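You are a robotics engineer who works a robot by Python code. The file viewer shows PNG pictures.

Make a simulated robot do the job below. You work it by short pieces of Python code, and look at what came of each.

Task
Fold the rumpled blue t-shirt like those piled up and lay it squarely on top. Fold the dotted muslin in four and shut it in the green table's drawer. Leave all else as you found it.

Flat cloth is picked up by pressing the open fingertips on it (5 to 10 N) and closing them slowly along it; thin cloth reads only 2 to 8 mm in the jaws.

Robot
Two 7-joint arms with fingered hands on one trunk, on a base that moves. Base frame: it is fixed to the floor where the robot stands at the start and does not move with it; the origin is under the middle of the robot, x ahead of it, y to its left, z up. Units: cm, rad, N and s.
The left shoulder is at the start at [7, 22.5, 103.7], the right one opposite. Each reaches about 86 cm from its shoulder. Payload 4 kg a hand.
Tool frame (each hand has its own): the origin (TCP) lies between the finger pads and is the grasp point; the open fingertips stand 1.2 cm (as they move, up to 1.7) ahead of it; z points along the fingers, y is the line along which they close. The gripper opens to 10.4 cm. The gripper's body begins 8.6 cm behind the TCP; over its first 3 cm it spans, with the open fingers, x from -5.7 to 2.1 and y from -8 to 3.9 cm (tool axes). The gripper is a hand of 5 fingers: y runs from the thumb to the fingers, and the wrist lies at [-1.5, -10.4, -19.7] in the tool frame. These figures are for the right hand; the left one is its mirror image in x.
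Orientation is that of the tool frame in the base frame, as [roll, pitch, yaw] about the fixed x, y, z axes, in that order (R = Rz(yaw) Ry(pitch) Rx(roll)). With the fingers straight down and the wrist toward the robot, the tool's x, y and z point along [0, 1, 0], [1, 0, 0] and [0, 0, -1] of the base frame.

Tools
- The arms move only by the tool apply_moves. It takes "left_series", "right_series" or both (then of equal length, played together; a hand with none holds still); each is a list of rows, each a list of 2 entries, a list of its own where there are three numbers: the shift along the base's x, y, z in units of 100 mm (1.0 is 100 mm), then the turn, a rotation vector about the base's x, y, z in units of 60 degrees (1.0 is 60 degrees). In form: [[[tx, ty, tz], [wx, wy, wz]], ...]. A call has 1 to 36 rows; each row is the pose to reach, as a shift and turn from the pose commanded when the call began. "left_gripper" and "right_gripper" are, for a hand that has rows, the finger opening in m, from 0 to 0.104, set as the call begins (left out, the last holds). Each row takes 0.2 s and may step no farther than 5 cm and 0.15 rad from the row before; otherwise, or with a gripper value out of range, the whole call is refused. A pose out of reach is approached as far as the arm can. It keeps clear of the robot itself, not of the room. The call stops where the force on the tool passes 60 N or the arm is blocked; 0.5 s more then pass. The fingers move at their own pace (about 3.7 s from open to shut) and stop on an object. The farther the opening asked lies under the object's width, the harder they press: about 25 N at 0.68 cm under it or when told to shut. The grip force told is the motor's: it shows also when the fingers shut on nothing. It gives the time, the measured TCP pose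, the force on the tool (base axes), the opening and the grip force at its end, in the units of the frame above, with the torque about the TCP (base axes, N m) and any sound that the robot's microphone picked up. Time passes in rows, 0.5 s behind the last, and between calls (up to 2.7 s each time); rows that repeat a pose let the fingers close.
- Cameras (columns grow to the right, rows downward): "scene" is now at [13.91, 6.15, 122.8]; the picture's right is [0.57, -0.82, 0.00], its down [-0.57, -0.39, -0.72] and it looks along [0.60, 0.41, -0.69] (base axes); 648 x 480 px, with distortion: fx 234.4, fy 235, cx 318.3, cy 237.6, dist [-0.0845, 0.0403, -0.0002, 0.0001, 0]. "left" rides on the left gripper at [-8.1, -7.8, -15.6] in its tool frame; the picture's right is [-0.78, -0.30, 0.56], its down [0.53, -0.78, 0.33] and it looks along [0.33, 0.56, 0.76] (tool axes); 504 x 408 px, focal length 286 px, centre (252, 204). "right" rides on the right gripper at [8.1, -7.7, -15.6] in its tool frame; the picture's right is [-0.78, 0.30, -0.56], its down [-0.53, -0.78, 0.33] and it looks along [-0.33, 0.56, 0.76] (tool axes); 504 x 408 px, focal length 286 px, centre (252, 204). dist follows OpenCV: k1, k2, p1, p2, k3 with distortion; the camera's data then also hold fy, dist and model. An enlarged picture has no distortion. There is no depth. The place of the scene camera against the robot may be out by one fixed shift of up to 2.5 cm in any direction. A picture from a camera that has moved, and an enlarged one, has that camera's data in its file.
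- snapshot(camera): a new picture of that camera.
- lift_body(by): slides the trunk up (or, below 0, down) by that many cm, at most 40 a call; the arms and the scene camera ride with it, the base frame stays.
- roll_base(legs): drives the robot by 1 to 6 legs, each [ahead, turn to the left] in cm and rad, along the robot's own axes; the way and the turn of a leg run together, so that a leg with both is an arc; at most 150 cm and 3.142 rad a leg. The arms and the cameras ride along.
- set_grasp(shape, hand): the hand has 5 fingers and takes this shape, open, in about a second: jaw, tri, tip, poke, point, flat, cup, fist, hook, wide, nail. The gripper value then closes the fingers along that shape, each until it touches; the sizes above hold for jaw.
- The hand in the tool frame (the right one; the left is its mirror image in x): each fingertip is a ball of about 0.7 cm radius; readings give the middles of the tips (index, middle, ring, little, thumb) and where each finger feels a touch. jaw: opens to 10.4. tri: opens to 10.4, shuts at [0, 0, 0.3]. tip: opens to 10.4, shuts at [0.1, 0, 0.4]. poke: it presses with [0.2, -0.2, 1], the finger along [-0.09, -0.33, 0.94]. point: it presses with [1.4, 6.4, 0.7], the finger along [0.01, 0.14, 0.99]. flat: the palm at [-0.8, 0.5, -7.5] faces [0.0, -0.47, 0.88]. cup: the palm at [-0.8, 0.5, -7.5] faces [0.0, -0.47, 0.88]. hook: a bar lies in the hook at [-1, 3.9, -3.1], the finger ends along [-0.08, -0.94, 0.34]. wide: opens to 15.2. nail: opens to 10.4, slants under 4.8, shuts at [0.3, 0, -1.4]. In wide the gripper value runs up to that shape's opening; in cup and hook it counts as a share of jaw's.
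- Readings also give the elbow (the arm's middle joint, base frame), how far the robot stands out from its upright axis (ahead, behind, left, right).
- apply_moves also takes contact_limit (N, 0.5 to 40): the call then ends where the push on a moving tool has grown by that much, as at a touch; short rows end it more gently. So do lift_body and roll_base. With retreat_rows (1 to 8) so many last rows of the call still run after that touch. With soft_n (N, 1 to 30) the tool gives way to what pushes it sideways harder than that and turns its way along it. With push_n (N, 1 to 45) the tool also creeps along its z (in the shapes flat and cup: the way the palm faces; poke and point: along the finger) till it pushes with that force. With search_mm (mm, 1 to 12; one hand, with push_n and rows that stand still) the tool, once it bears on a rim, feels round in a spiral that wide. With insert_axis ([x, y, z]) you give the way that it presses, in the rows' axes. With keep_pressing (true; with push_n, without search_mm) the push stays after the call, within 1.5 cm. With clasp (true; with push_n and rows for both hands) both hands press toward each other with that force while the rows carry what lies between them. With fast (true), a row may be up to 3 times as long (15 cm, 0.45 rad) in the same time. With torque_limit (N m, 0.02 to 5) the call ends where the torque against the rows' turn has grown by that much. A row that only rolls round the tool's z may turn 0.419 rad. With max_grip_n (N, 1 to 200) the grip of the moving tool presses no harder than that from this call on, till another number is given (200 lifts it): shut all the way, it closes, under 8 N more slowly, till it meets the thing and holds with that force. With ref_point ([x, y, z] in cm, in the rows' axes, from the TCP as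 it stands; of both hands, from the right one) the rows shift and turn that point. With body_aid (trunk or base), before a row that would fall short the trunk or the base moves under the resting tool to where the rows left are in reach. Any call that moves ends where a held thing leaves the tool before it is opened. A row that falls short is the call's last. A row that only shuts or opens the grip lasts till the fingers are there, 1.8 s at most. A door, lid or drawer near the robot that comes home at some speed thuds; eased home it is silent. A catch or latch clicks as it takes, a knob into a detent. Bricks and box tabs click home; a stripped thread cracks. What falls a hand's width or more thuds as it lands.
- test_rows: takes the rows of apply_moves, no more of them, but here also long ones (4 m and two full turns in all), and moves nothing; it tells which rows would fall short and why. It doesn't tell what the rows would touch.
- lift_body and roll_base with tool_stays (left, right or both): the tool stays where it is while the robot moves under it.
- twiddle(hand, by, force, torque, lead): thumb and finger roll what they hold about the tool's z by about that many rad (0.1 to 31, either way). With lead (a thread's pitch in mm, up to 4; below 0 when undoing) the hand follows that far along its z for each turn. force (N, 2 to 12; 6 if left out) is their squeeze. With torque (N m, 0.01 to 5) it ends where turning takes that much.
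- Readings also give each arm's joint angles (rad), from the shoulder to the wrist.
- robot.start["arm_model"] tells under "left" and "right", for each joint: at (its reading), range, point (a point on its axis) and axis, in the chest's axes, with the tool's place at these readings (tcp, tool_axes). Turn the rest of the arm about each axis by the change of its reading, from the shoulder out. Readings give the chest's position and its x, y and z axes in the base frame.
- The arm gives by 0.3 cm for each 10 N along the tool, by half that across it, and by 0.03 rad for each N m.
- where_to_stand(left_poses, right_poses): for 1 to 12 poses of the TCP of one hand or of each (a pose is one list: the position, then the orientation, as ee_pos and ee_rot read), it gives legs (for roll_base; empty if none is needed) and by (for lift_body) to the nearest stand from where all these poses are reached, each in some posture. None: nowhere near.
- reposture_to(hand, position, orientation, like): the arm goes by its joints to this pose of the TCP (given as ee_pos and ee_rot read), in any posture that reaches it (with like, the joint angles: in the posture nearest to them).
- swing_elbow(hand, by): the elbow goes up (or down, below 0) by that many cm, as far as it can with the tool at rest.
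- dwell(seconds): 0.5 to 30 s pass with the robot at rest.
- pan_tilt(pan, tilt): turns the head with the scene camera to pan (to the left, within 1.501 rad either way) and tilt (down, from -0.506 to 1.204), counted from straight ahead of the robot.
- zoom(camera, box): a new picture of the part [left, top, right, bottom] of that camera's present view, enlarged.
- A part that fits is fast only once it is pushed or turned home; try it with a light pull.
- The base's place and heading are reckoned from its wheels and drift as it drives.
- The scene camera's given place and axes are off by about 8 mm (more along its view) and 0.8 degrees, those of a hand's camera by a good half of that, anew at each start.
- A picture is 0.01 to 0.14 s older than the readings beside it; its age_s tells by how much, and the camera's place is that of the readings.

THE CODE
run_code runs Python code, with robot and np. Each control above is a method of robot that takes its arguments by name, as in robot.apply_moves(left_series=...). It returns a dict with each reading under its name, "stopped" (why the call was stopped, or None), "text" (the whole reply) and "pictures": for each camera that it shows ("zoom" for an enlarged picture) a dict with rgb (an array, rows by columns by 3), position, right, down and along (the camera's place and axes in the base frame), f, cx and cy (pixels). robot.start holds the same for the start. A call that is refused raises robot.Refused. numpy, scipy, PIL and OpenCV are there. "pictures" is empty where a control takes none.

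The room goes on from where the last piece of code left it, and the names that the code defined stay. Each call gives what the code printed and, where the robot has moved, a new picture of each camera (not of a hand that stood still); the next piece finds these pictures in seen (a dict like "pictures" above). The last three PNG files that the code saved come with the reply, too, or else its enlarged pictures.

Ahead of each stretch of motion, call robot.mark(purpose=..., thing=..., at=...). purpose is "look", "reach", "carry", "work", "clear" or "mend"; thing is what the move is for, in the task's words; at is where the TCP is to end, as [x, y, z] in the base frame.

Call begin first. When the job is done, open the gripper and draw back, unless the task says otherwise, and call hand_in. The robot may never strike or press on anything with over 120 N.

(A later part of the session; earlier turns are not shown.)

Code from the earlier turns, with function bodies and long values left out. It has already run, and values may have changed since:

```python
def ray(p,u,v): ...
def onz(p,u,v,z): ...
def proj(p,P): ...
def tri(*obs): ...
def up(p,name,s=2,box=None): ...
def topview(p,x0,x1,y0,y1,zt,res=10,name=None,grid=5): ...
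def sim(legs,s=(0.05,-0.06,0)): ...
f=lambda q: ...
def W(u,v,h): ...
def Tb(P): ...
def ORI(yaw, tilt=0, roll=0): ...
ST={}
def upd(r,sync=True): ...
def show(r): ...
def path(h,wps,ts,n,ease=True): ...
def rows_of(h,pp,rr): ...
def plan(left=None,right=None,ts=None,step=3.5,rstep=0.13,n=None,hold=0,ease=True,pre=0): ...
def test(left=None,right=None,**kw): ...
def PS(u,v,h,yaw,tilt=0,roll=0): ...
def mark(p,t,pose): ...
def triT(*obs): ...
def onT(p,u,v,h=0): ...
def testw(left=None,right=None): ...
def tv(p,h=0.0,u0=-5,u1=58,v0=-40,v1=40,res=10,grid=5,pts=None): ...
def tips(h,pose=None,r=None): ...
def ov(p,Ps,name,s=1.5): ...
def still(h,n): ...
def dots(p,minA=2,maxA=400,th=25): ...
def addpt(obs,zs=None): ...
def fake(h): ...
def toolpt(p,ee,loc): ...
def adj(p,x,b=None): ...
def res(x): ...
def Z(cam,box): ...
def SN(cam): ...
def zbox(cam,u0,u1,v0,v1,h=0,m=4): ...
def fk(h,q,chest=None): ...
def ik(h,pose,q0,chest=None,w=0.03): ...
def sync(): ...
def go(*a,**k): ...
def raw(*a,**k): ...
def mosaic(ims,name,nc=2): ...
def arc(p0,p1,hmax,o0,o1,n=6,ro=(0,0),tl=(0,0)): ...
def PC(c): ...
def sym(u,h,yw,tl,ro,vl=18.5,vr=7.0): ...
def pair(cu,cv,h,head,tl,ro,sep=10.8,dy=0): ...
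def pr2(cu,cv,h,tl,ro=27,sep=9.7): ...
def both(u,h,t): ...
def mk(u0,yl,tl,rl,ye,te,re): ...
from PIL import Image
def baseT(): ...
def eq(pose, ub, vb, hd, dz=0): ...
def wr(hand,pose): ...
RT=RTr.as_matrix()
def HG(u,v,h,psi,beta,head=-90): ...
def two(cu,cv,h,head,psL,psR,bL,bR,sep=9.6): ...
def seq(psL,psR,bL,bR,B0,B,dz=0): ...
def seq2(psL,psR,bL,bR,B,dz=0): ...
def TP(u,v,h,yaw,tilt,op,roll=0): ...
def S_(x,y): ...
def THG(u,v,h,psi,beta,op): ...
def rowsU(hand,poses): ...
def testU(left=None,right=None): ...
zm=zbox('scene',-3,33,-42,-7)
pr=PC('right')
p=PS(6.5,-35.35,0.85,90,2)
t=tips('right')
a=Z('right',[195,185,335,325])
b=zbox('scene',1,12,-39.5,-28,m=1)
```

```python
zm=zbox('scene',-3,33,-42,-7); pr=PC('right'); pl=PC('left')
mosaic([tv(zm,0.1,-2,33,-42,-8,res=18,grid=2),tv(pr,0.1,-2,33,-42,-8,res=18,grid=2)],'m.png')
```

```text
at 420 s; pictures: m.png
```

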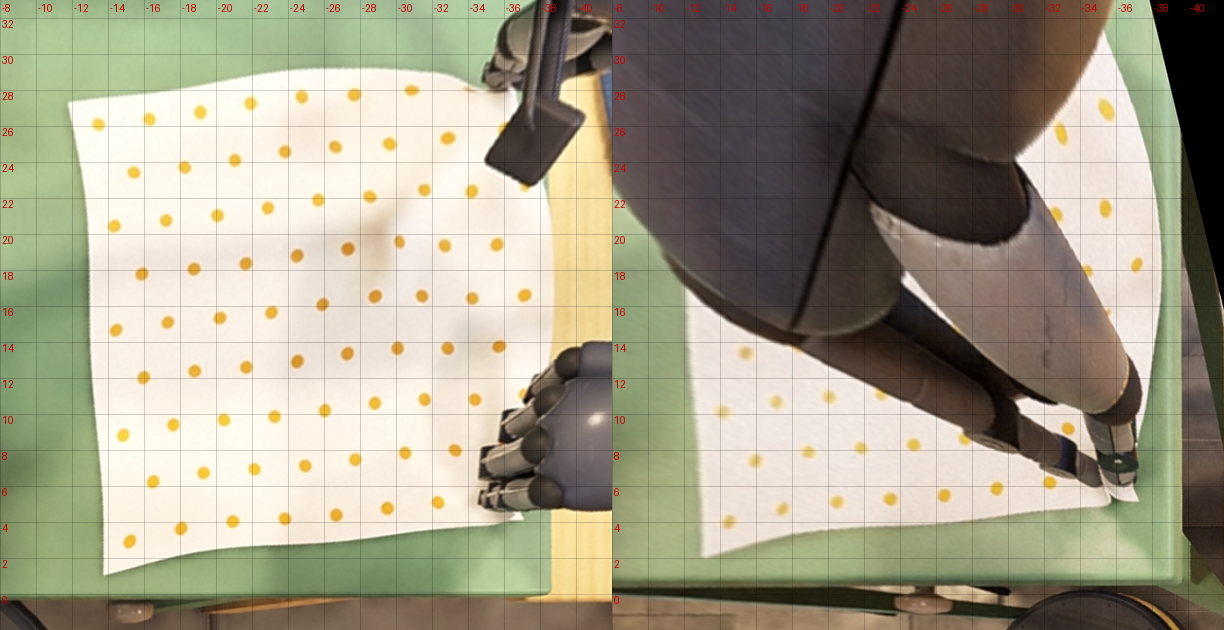

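```python
L=arc((28.25,-34.6,3.4),(26.8,-15.4,2.2),9.3,-90,-86,ro=(10,5),tl=(0,25))
R=arc((6.5,-35.3,1.1),(4.7,-19.0,2.2),7.3,90,94,tl=(2,-12))
mark('work','dotted muslin: first fold',L[-1])
r=go(left=L,right=R,ts=[1,2,3,4,5,6],n=18)
zm=zbox('scene',-3,33,-36,-5); pr=PC('right'); pl=PC('left')
mosaic([tv(zm,0.3,-2,33,-32,-6,res=24,grid=2),tv(pl,0.3,-2,33,-32,-6,res=24,grid=2)],'m.png')
Image.fromarray(pl['rgb']).resize((1008,816)).save('l.png')
Image.fromarray(pr['rgb']).resize((1008,816)).save('r.png')
```

```text
t=424.1 stopped=None
 left: T[ 26.84 -15.41   2.17] F[-1.3, 0.0, 0.7] w=0.0 g=18.2 q=[ 0.89  0.61 -1.51  1.79  0.73 -0.3   0.15] elb=[21.43 32.38 22.7 ]
 right: T[  4.64 -19.01   2.1 ] F[2.1, 0.5, 1.5] w=0.0 g=18.1 q=[ 0.76  1.   -1.39  2.35  1.17 -1.15 -0.64] elb=[ -9.81 -51.33  26.6 ]
  > left joints allow a turn about the tool's z of: [3.142, -1.571]
  > right joints allow a turn about the tool's z of: [0.524, -3.491]
at 424 s; pictures: scene, right, left, m.png, l.png, r.png
```

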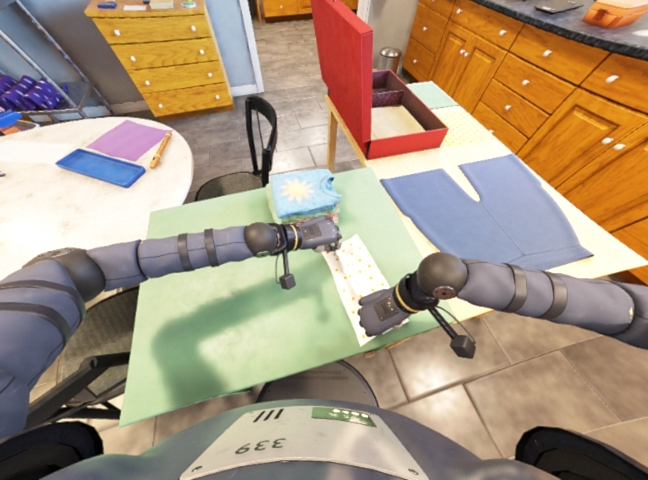

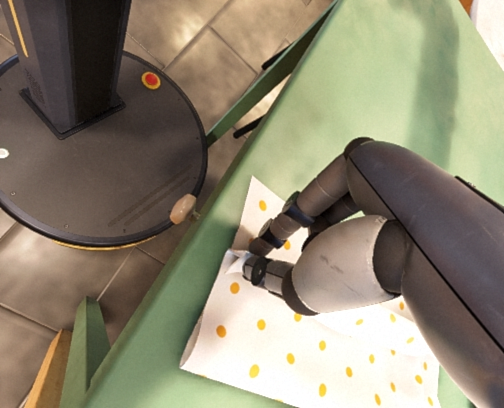

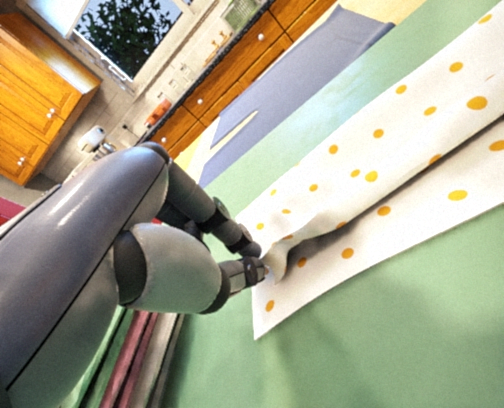

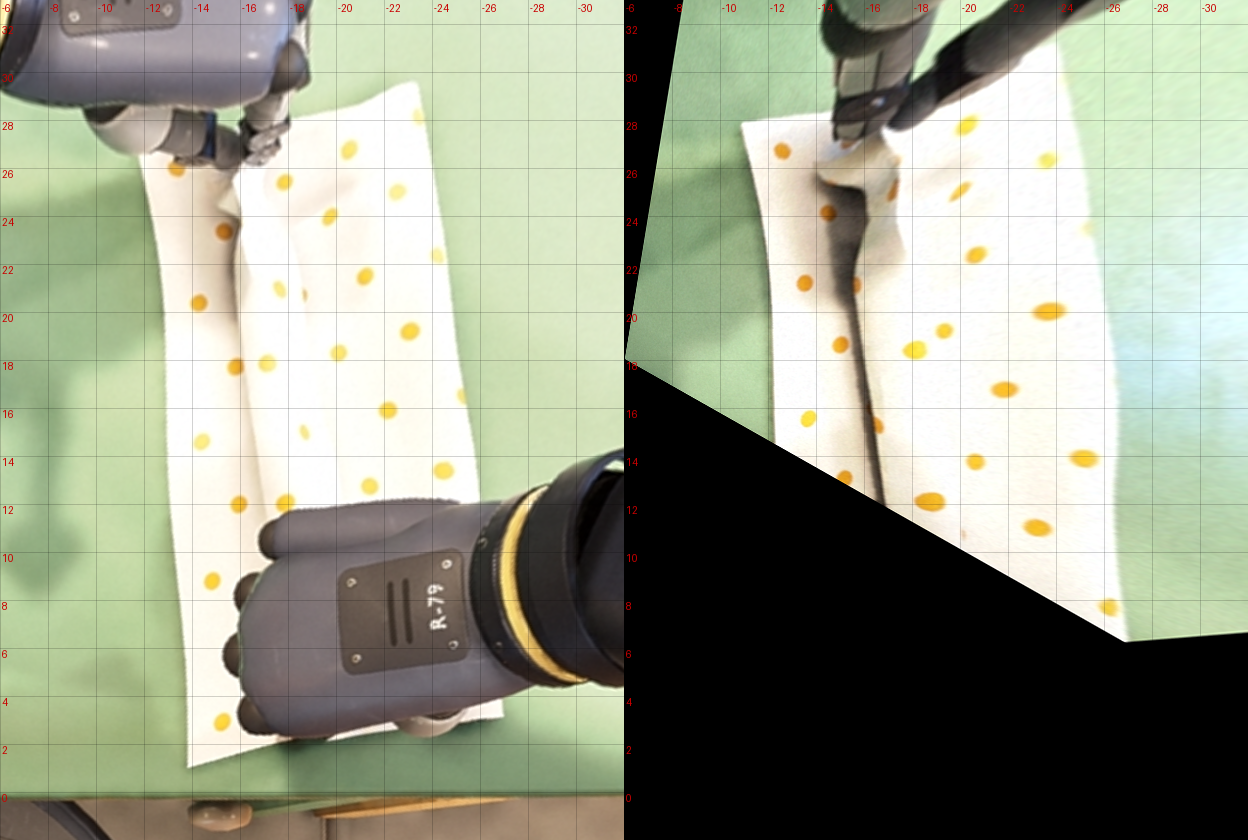

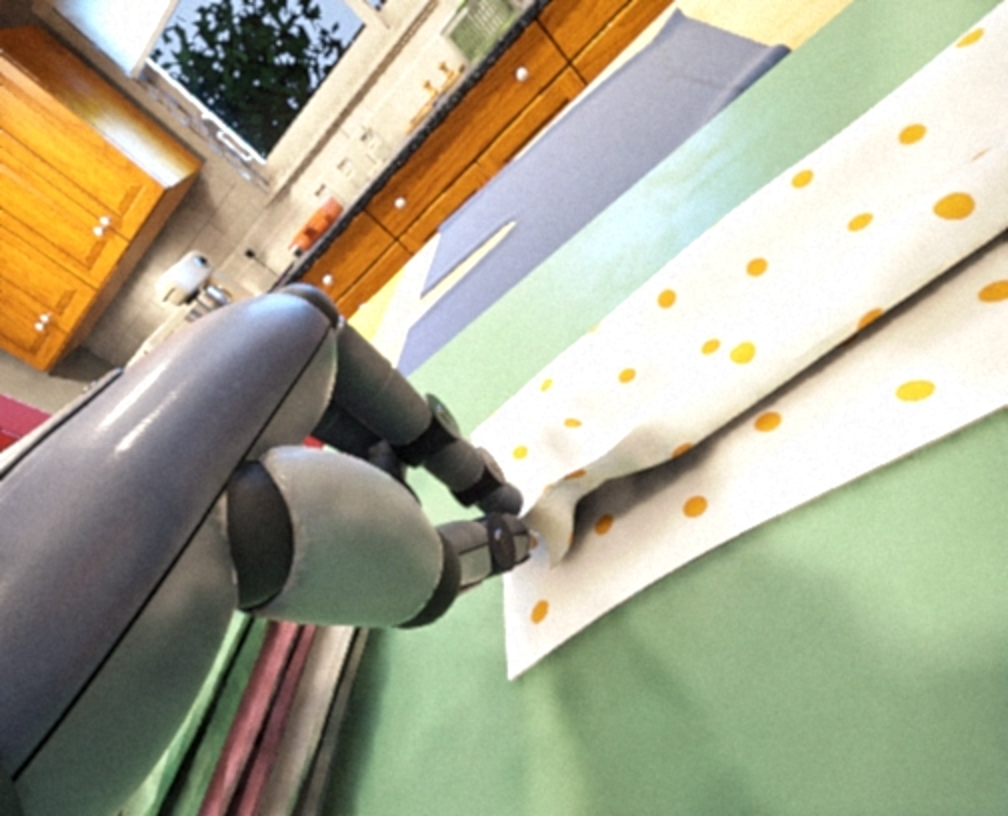

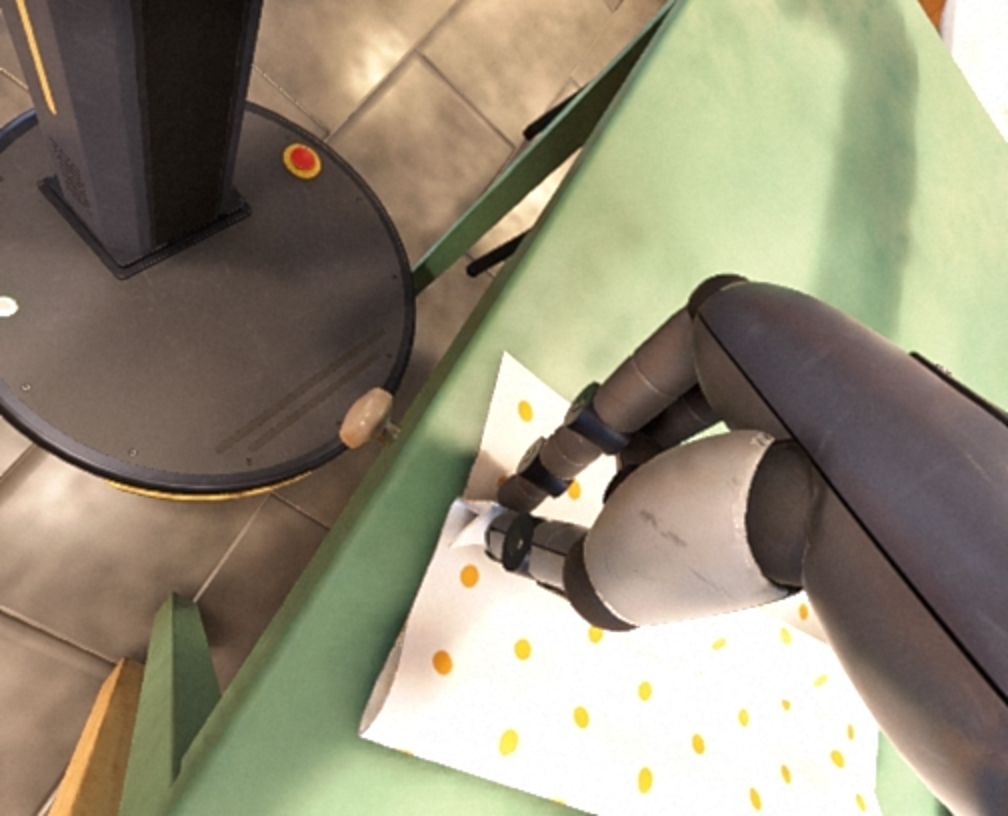

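```python
L=[PS(27.6,-18.5,7.3,-88,15,7),PS(28.6,-26.0,9.6,-90,5,9),PS(28.3,-21.5,8.0,-88,14,7),PS(27.9,-18.0,5.0,-87,22,6),PS(27.7,-16.9,2.1,-86,25,5)]
mark('mend','dotted muslin: even out the first fold',L[-1])
r=go(left=L,ts=[1,2.2,3.2,4,4.7],n=15)
zm=zbox('scene',-3,33,-36,-5); pr=PC('right'); pl=PC('left')
mosaic([tv(zm,0.5,-2,33,-32,-6,res=24,grid=2),tv(pl,0.5,-2,33,-32,-6,res=24,grid=2)],'m.png')
Image.fromarray(pl['rgb']).resize((1008,816)).save('l.png')
```

```text
t=428.2 stopped=None
 left: T[ 27.69 -16.95   2.19] F[-1.0, 0.8, 0.5] w=0.0 g=3.4 q=[ 0.92  0.56 -1.53  1.74  0.77 -0.29  0.13] elb=[22.31 30.73 23.1 ]
 right: T[  4.7  -18.96   2.14] F[1.6, -0.6, 1.2] w=0.0 g=18.1 q=[ 0.76  1.   -1.39  2.35  1.17 -1.15 -0.64] elb=[ -9.81 -51.33  26.7 ]
  > left joints allow a turn about the tool's z of: [2.967, -1.571]
at 429 s; pictures: scene, left, m.png, l.png
```

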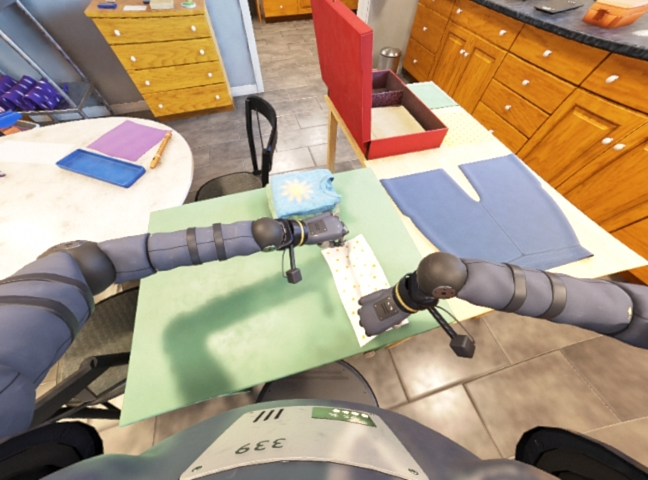

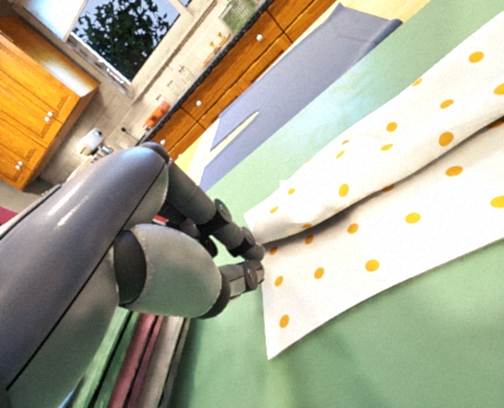

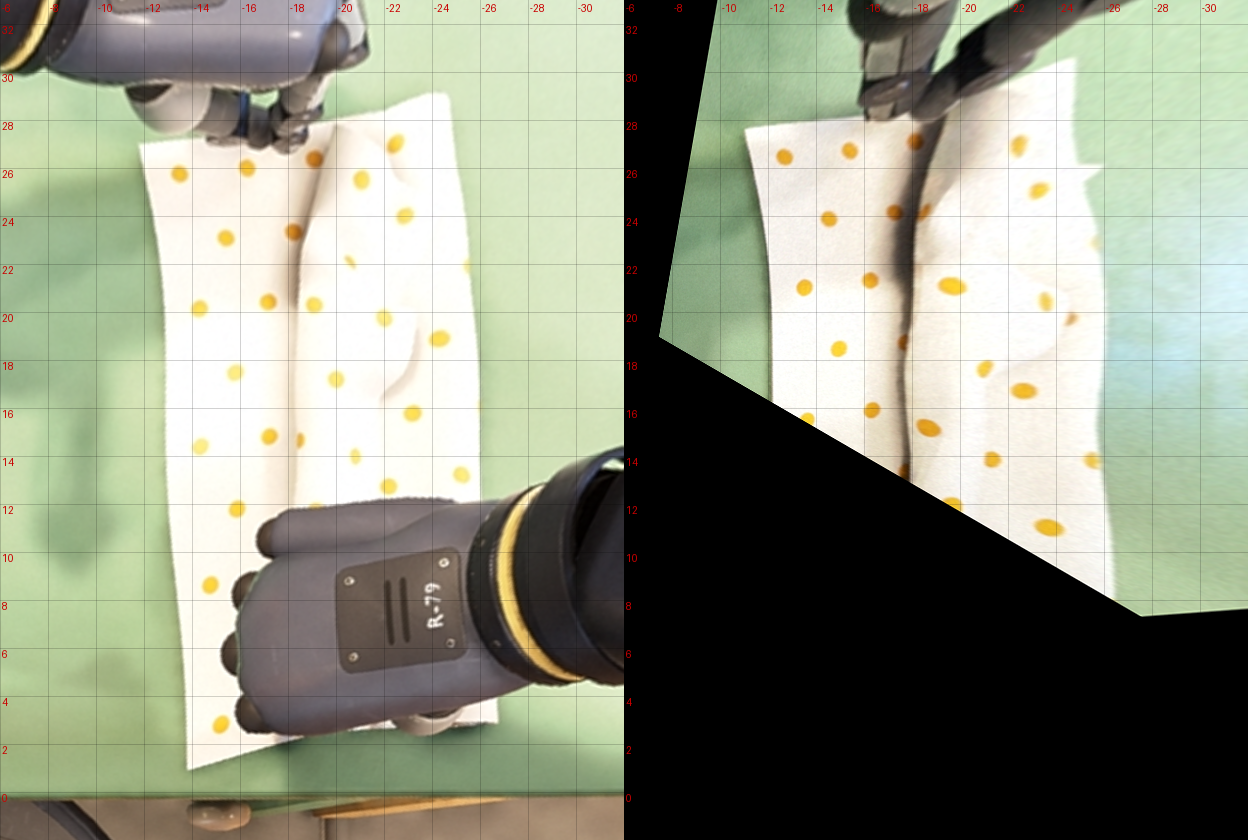

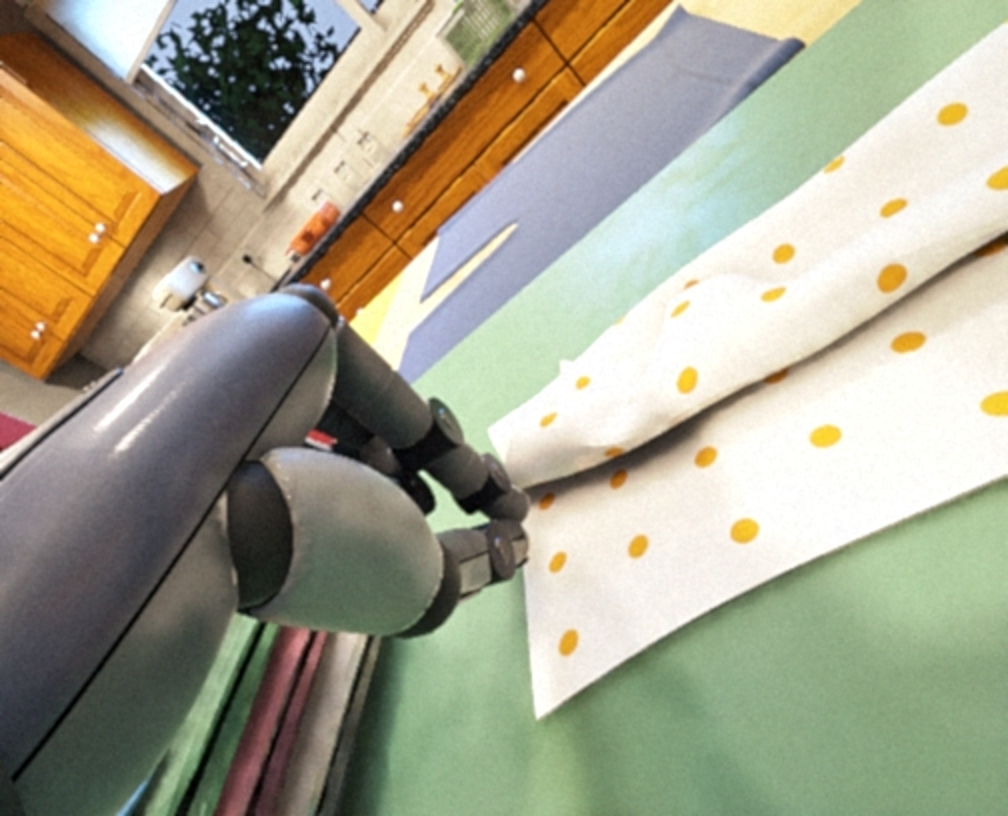

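```python
z2=zbox('scene',13,31,-28,-12,h=1,m=1); z1=Z('left',[225,110,425,270])
Image.fromarray(z1['rgb']).resize((1008,816)).save('l.png')
from PIL import ImageOps
def contrast(a,lo=170,hi=255):
    a=a.astype(float); return np.clip((a-lo)/(hi-lo),0,1)**1.5*255
Image.fromarray(contrast(z2['rgb']).astype(np.uint8)).resize((1296,962)).save('s.png')
tv(z2,1.5,13,31,-28,-12,res=45,grid=1).save('m.png')
```

```text
at 429 s; pictures: l.png, s.png, m.png
```

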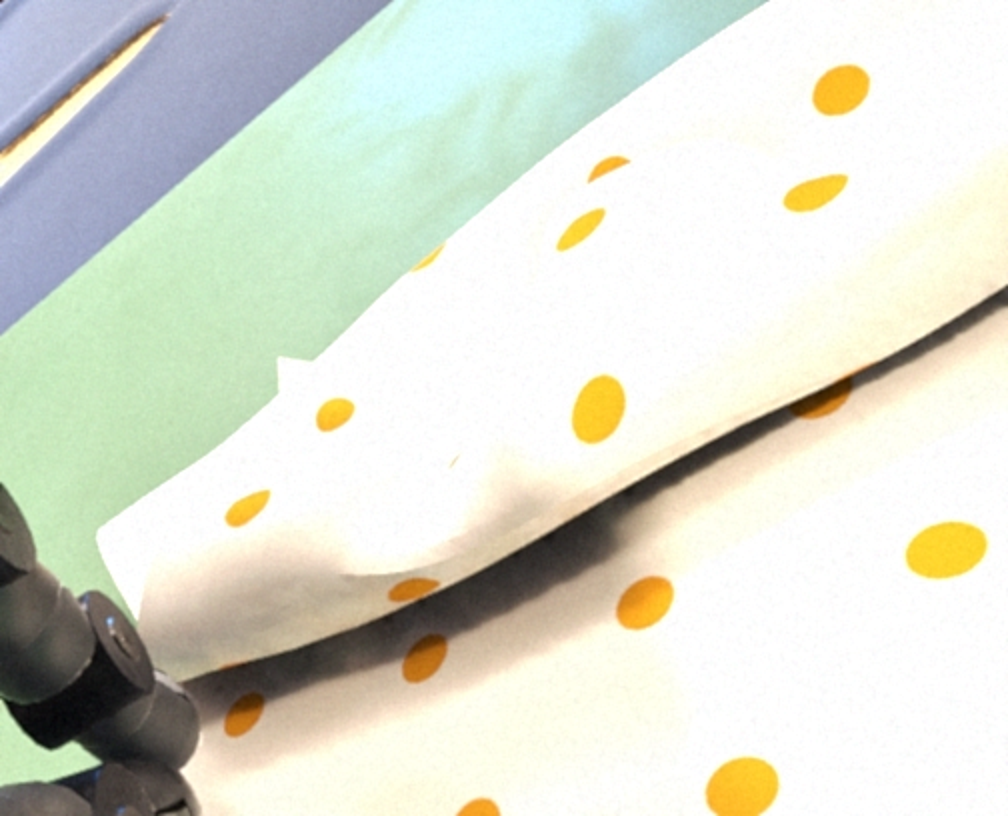

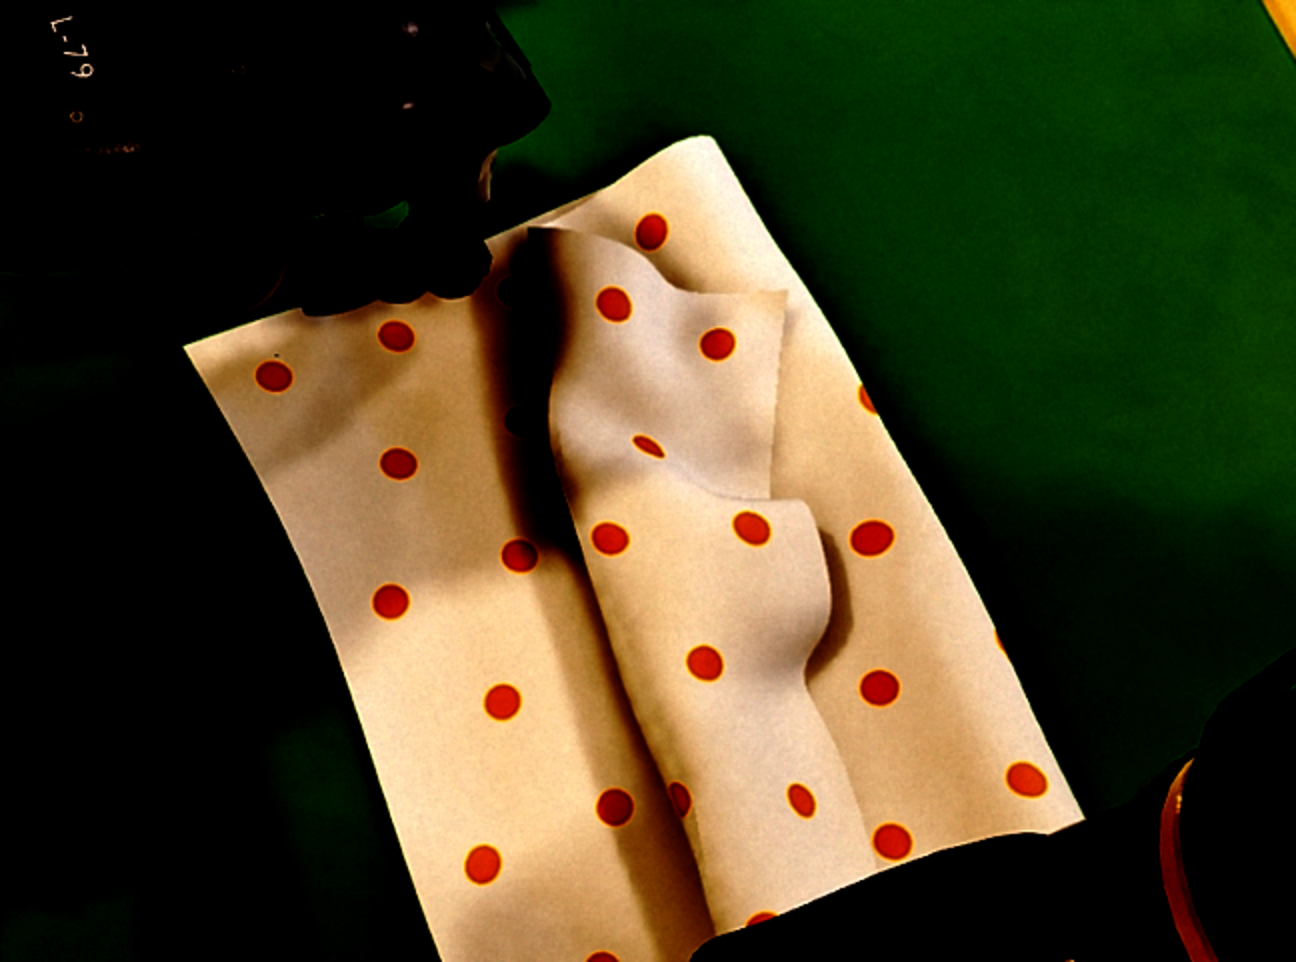

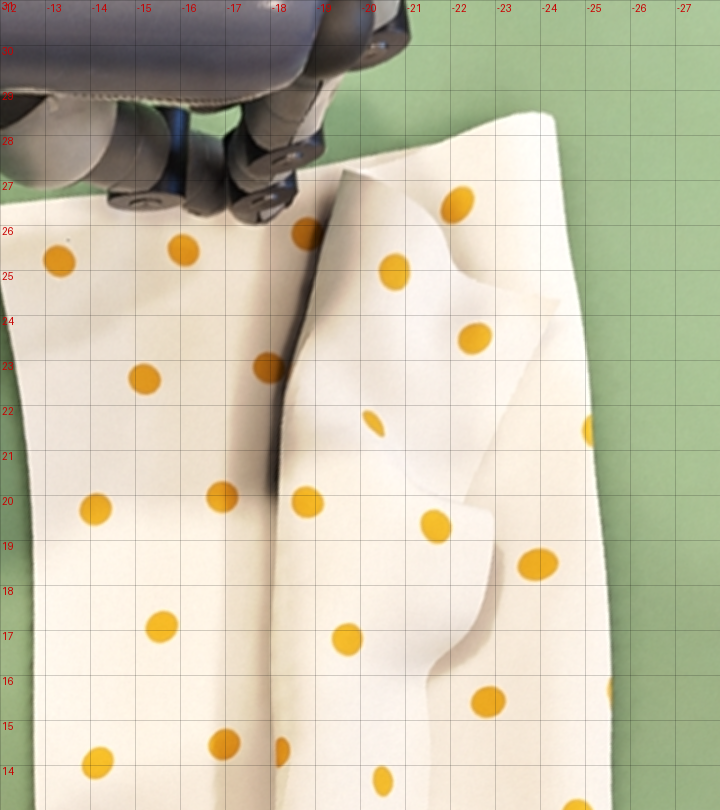

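```python
prs={'corner':((278,358),(785,291)),'d24':((335,414),(717,343)),'d21':((247,508),(613,303)),'r3':((581,229),(751,528)),'r3b':((598,408),(610,538)),'r4':((814,192),(705,663)),'mid1':((840,90),(880,687)),'mid2':((608,168),(871,537)),'bot':((742,790),(397,463)),'bot2':((946,550),(502,702)),'foldend':((98,533),(708,137))}
for k_,(a_,b_) in prs.items(): print(k_,triT((z1,a_[0]/2,a_[1]/2),(z2,b_[0]/2,b_[1]/2)), onT(z1,a_[0]/2,a_[1]/2,0.1))
```

```text
corner (array([ 25.06, -24.58,   1.03]), [0.49, 0.49]) [ 26.35 -26.6    0.1 ]
d24 (array([ 24.44, -22.9 ,   0.53]), [0.45, 0.45]) [ 25.26 -23.84   0.1 ]
d21 (array([ 25.53, -20.75,   1.42]), [0.48, 0.48]) [ 27.2  -22.99   0.1 ]
r3 (array([ 19.78, -21.84,   1.3 ]), [0.39, 0.39]) [ 20.49 -24.15   0.1 ]
r3b (array([ 20.59, -19.16,   0.67]), [0.39, 0.39]) [ 21.17 -20.16   0.1 ]
r4 (array([ 17.32, -20.03,   0.96]), [0.34, 0.34]) [ 17.64 -21.56   0.1 ]
mid1 (array([ 16.36, -23.7 ,  -0.39]), [0.34, 0.34]) [ 16.68 -23.22   0.1 ]
mid2 (array([ 19.34, -24.52,   0.29]), [0.39, 0.39]) [ 19.76 -25.18   0.1 ]
bot (array([ 22.64, -15.45,  -1.21]), [1.1, 1.1]) [ 21.13 -13.78   0.1 ]
bot2 (array([ 18.35, -16.36,  -1.3 ]), [0.29, 0.29]) [ 18.49 -15.28   0.1 ]
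foldend (array([ 29.67, -24.47,   0.44]), [0.65, 0.65]) [ 30.88 -25.24   0.1 ]
at 429 s; pictures: none, as the robot has not moved
```

```python
def SO(p,du=0.95,dv=0.5):
    q=dict(p); q['position']=np.array(p['position'])+RT@np.array([du,dv,0]); return q
z2o=SO(z2)
for k_,(a_,b_) in prs.items(): print(k_,triT((z1,a_[0]/2,a_[1]/2),(z2o,b_[0]/2,b_[1]/2)))
```

```text
corner (array([ 25.24, -23.89,   1.53]), [0.02, 0.02])
d24 (array([ 24.61, -22.2 ,   1.1 ]), [0.01, 0.01])
d21 (array([ 25.71, -20.14,   1.91]), [0.01, 0.01])
r3 (array([ 20.02, -21.02,   1.98]), [0.02, 0.02])
r3b (array([ 20.76, -18.35,   1.46]), [0.02, 0.02])
r4 (array([ 17.62, -19.15,   1.77]), [0.01, 0.01])
mid1 (array([ 16.7 , -22.77,   0.39]), [0.01, 0.01])
mid2 (array([ 19.6 , -23.65,   0.97]), [0.01, 0.01])
bot (array([ 22.55, -14.52,   0.22]), [1.45, 1.45])
bot2 (array([ 18.53, -15.44,  -0.05]), [0.03, 0.03])
foldend (array([ 29.87, -23.95,   0.81]), [0.15, 0.15])
at 429 s; pictures: none, as the robot has not moved
```

```python
def IP(u,v,h,yaw,tilt,op,roll=0):
    p,R=PS(u,v,h,yaw,tilt,roll)
    return (p-R.apply([0,(op+1.4)/2,0.35]),R)
R=[TP(4.9,-21.3,1.9,94,0,2.2),TP(5.0,-21.5,1.45,94,10,3.6),TP(4.8,-18,1.35,94,12,3.6),TP(4.3,-14.5,1.25,94,10,3.6),TP(4.0,-12.3,1.4,94,6,3.6),TP(3.5,-13,5.5,85,6,3.6)]
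L=[PS(27,-17.5,5,-88,15,2),PS(25,-18.5,6.5,-90,5,-3),PS(23,-19.5,7,-90,-5,-6),IP(21,-23,6,-90,-12,4.5,-10),IP(20,-23.3,5,-90,-16,4.5,-10),IP(19.3,-23.5,4.2,-90,-20,4.5,-10)]
mark('clear','dotted muslin: let go and smooth the edge',R[-1])
r=go(left=L,right=R,ts=[1,2,3,4,4.7,5.7],n=17,lg=4.5,rg=3.6,ease=False)
zm=SO(zbox('scene',-3,33,-32,-6)); pr=PC('right'); pl=PC('left')
a=tv(zm,0.5,-2,33,-32,-6,res=24,grid=2)
mosaic([Image.fromarray(contrast(np.array(a),150).astype(np.uint8)),tv(pr,0.5,-2,33,-32,-6,res=24,grid=2)],'m.png')
```

```text
t=432.7 stopped=None
 left: T[ 19.37 -20.85   5.5 ] F[3.0, -0.3, 0.1] w=4.49 g=0.0 q=[ 1.38  0.05 -1.76  1.48  1.5  -1.04  0.2 ] elb=[26.98 12.68 33.9 ]
 right: T[  3.69 -10.58   6.1 ] F[1.0, -0.6, 0.2] w=3.64 g=0.1 q=[ 0.68  0.97 -1.34  2.44  1.17 -0.91 -0.45] elb=[-10.31 -50.55  25.  ]
  > left joints allow a turn about the tool's z of: [1.222, -1.571]
  > right joints allow a turn about the tool's z of: [0.175, -3.316]
at 433 s; pictures: scene, right, left, m.png
```

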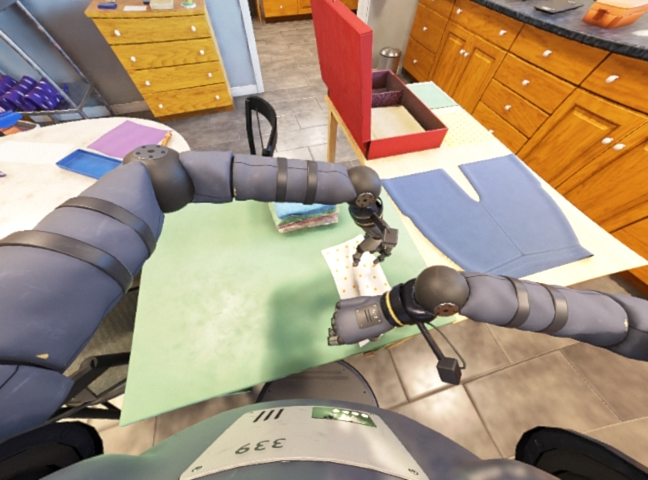

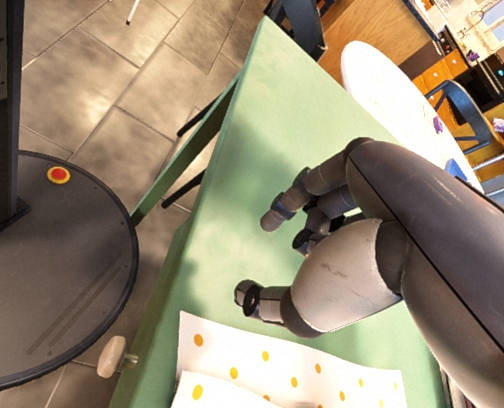

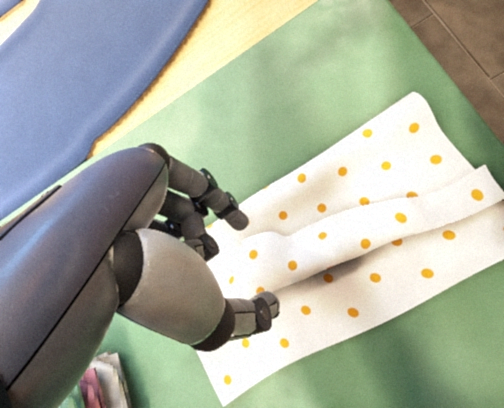

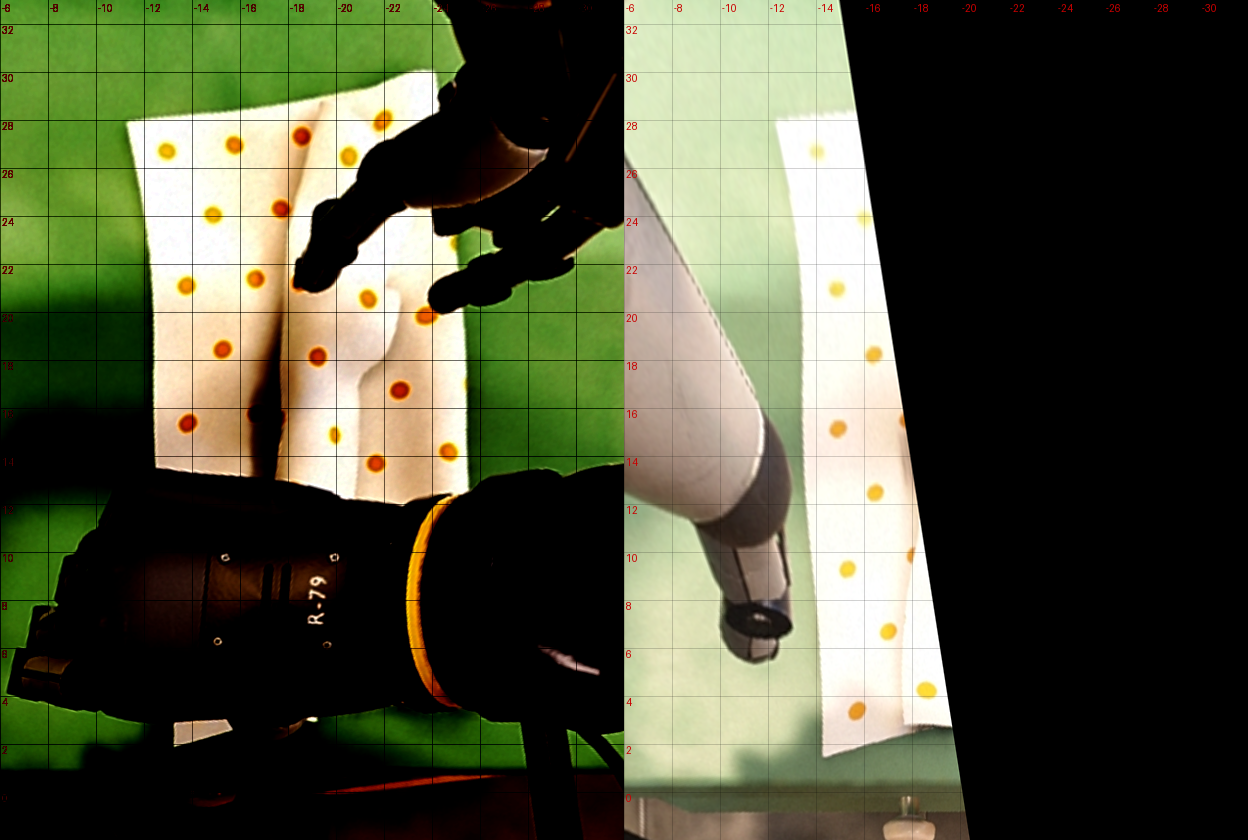

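```python
z1=Z('left',[190,70,504,380])
Image.fromarray(contrast(z1['rgb'],120,250).astype(np.uint8)).resize((1260,1020)).save('l.png')
a=tv(z1,0.8,0,31,-29,-9,res=32,grid=1)
Image.fromarray(contrast(np.array(a),120,250).astype(np.uint8)).save('m.png')
z3=Z('right',[140,290,420,408]); Image.fromarray(contrast(z3['rgb'],120,250).astype(np.uint8)).resize((1008,816)).save('r.png')
```

```text
at 433 s; pictures: l.png, m.png, r.png
```

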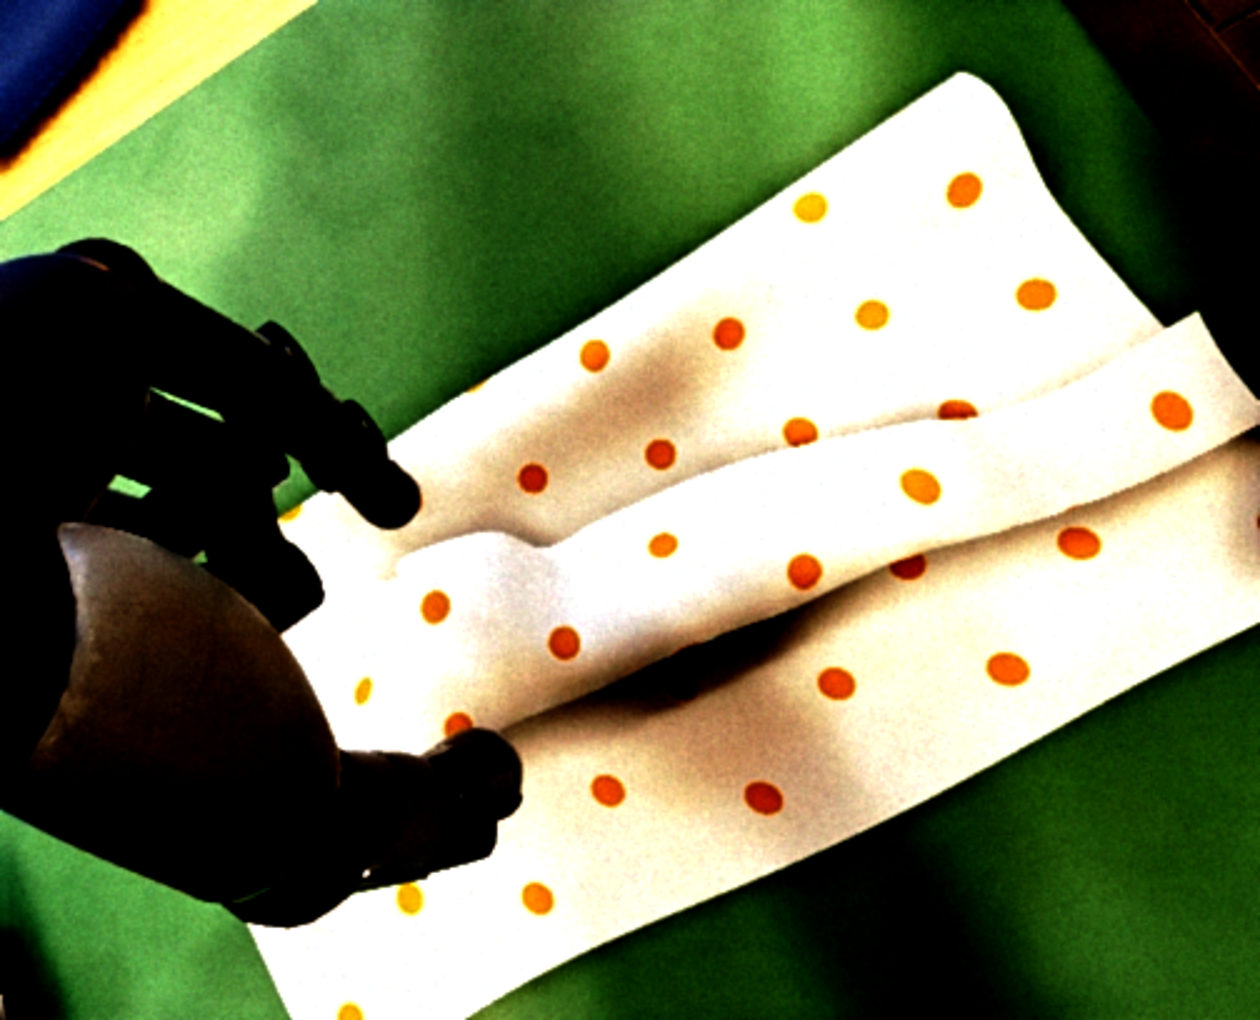

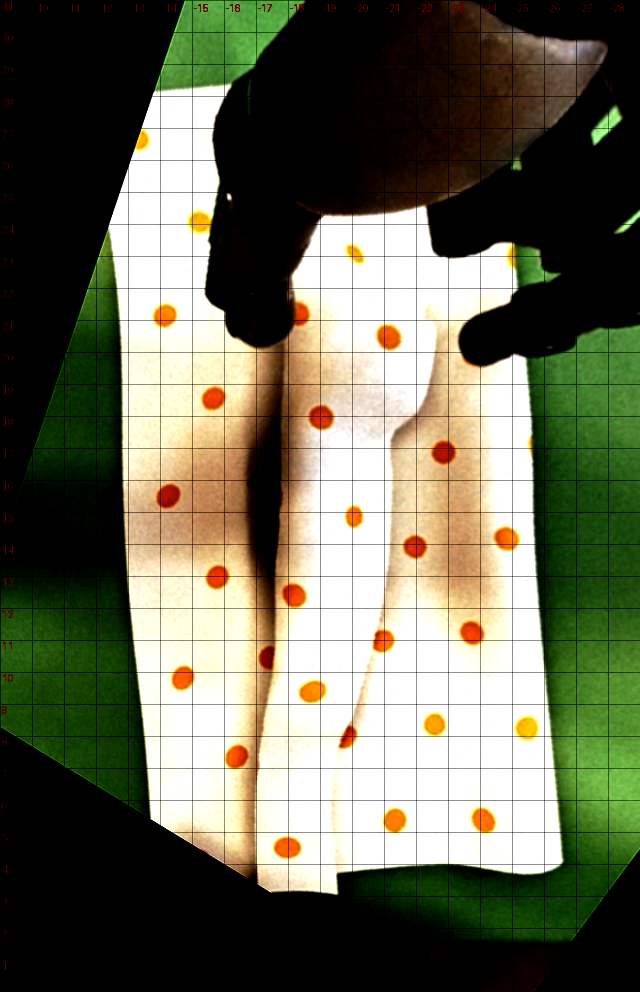

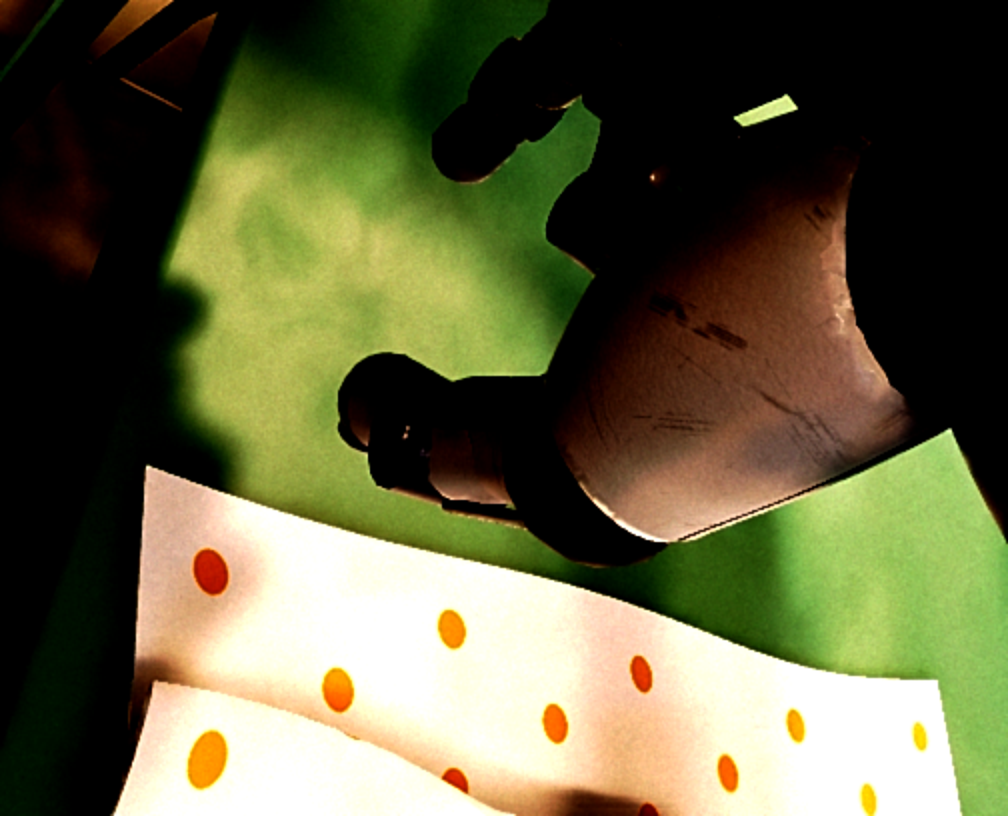

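```python
f=lambda u,v,h,t=-20: IP(u,v,h,-90,t,4.5,-10)
L=[f(19.4,-23.4,1.8),f(19.4,-21.3,1.3),f(19.7,-19.3,2.4),f(21.2,-17,3.0),f(24,-15,2.6,-15),f(26,-12.6,1.7,-10),f(26,-11.5,4.5,-8)]
R=[PS(3,-11,7,70,6),PS(2.5,-11,8,55,6)]
mark('mend','dotted muslin: turn the doubled edge flat',L[-1])
r=go(left=L,ts=[1,2,3,4,5,6,7],n=19,ease=False)
zm=SO(zbox('scene',-3,33,-32,-6)); pl=PC('left')
a=tv(zm,0.5,-2,33,-32,-6,res=24,grid=2); b=tv(pl,0.5,-2,33,-32,-6,res=24,grid=2)
mosaic([Image.fromarray(contrast(np.array(a),120).astype(np.uint8)),Image.fromarray(contrast(np.array(b),120).astype(np.uint8))],'m.png')
```

```text
t=436.9 stopped=None
 left: T[25.98 -8.61  5.25] F[1.9, -1.1, -0.7] w=4.49 g=0.1 q=[ 1.33  0.55 -1.72  1.75  1.54 -0.85 -0.1 ] elb=[27.2  28.92 33.2 ]
 right: T[  3.69 -10.56   6.08] F[-0.6, -1.2, 0.5] w=3.64 g=0.0 q=[ 0.68  0.97 -1.34  2.44  1.17 -0.91 -0.45] elb=[-10.21 -50.56  25.  ]
  > left joints allow a turn about the tool's z of: [2.793, -2.967]
at 437 s; pictures: scene, left, m.png
```

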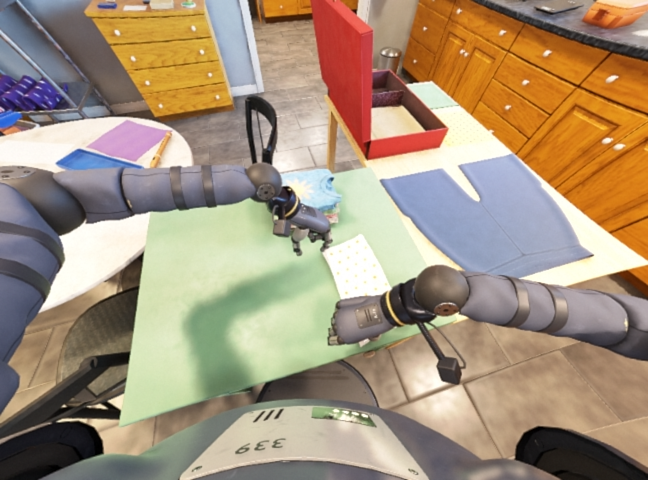

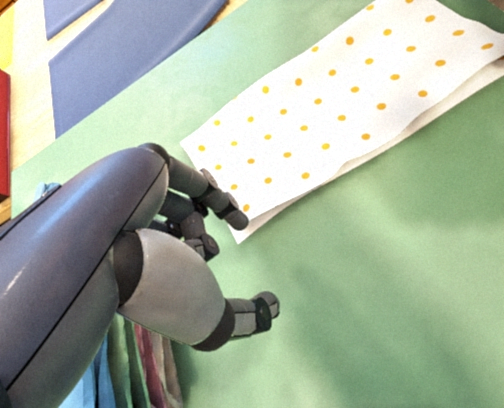

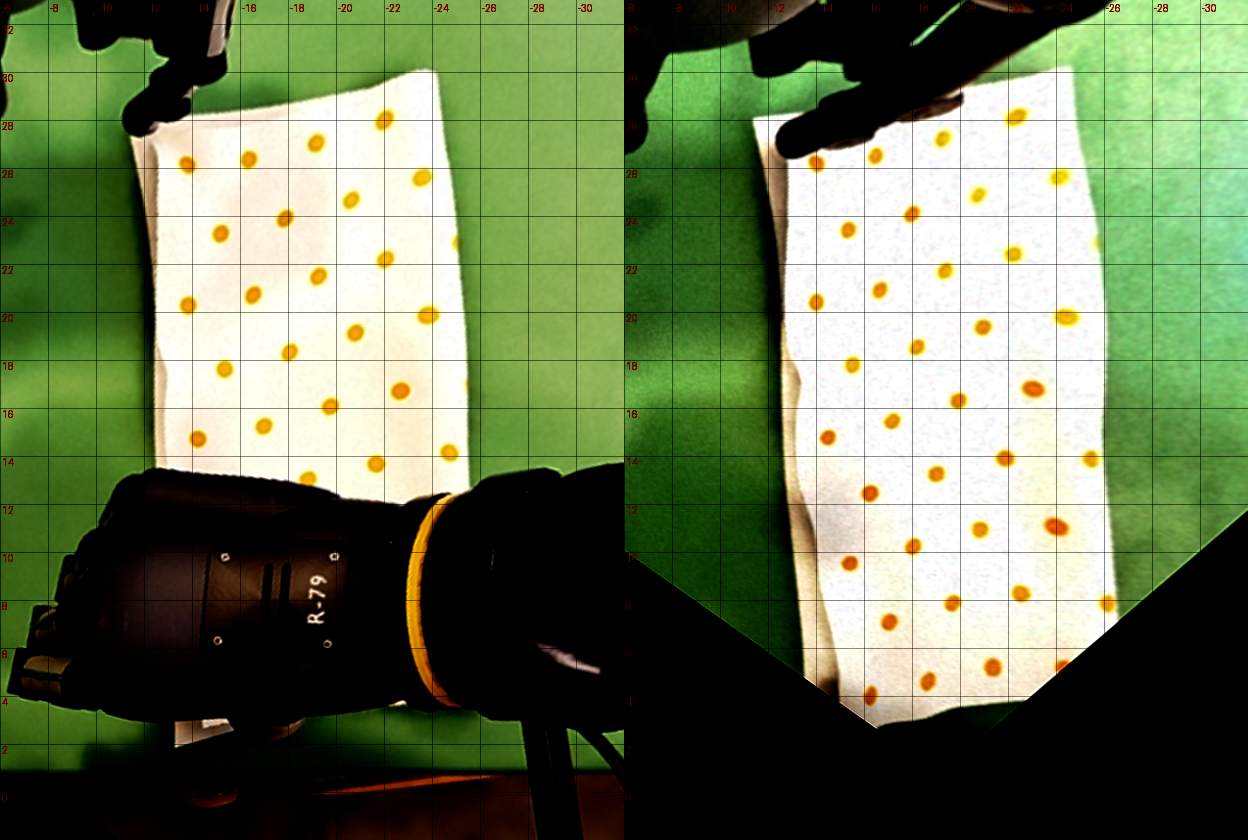

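```python
b=baseT(); print(b)
def back(d): 
    a=np.radians(b[2]); return (b[0]-d*np.cos(a),b[1]-d*np.sin(a),b[2])
for d in (12,20,26,30):
    B=back(d); print(d,np.round(B,1))
    Lx=[PS(5,-8,8,-40,0,-15),PS(4.35,-15.3,1,5,3,-27),PS(15,-14.5,11,5,-5,-27),PS(24.5,-13.7,2.3,5,-10,-27),PS(30,-13.3,3,5,15,-27)]
    Rx=[PS(0,-22,8,45,0,15),PS(5.45,-25.1,1,5,3,27),PS(16,-24.2,11,5,-5,27),PS(26,-23.4,2.3,5,-10,27),PS(31.5,-23,3,5,15,27)]
    testU(left=[eq(p,*B) for p in Lx],right=[eq(p,*B) for p in Rx])
a=Z('right',[70,300,200,408]); Image.fromarray(a['rgb']).save('r.png')
```

```text
(np.float64(-16.93106001105386), np.float64(1.205199942786608), np.float64(-15.2406773504799))
12 [-28.5   4.4 -15.2]
every row is in reach
20 [-36.2   6.5 -15.2]
every row is in reach
26 [-42.    8.  -15.2]
right hand would fall short: row 4, 5 (row 4: the arm is stretched; short by 2.6 cm and 0.017 rad; the last pose is in reach with the trunk moved by -10.0 cm; with body_aid the robot looks for a place from which the rows are in reach)
30 [-45.9   9.1 -15.2]
right hand would fall short: row 4, 5 (row 4: the arm is stretched; short by 6.7 cm and 0.052 rad; no clear posture reaches the last pose from here; it does with the base 10.0 cm ahead and 0.0 to the left and the trunk moved by -15.0; with body_aid the robot looks for a place from which the rows are in reach)
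at 437 s; pictures: scene, r.png
```

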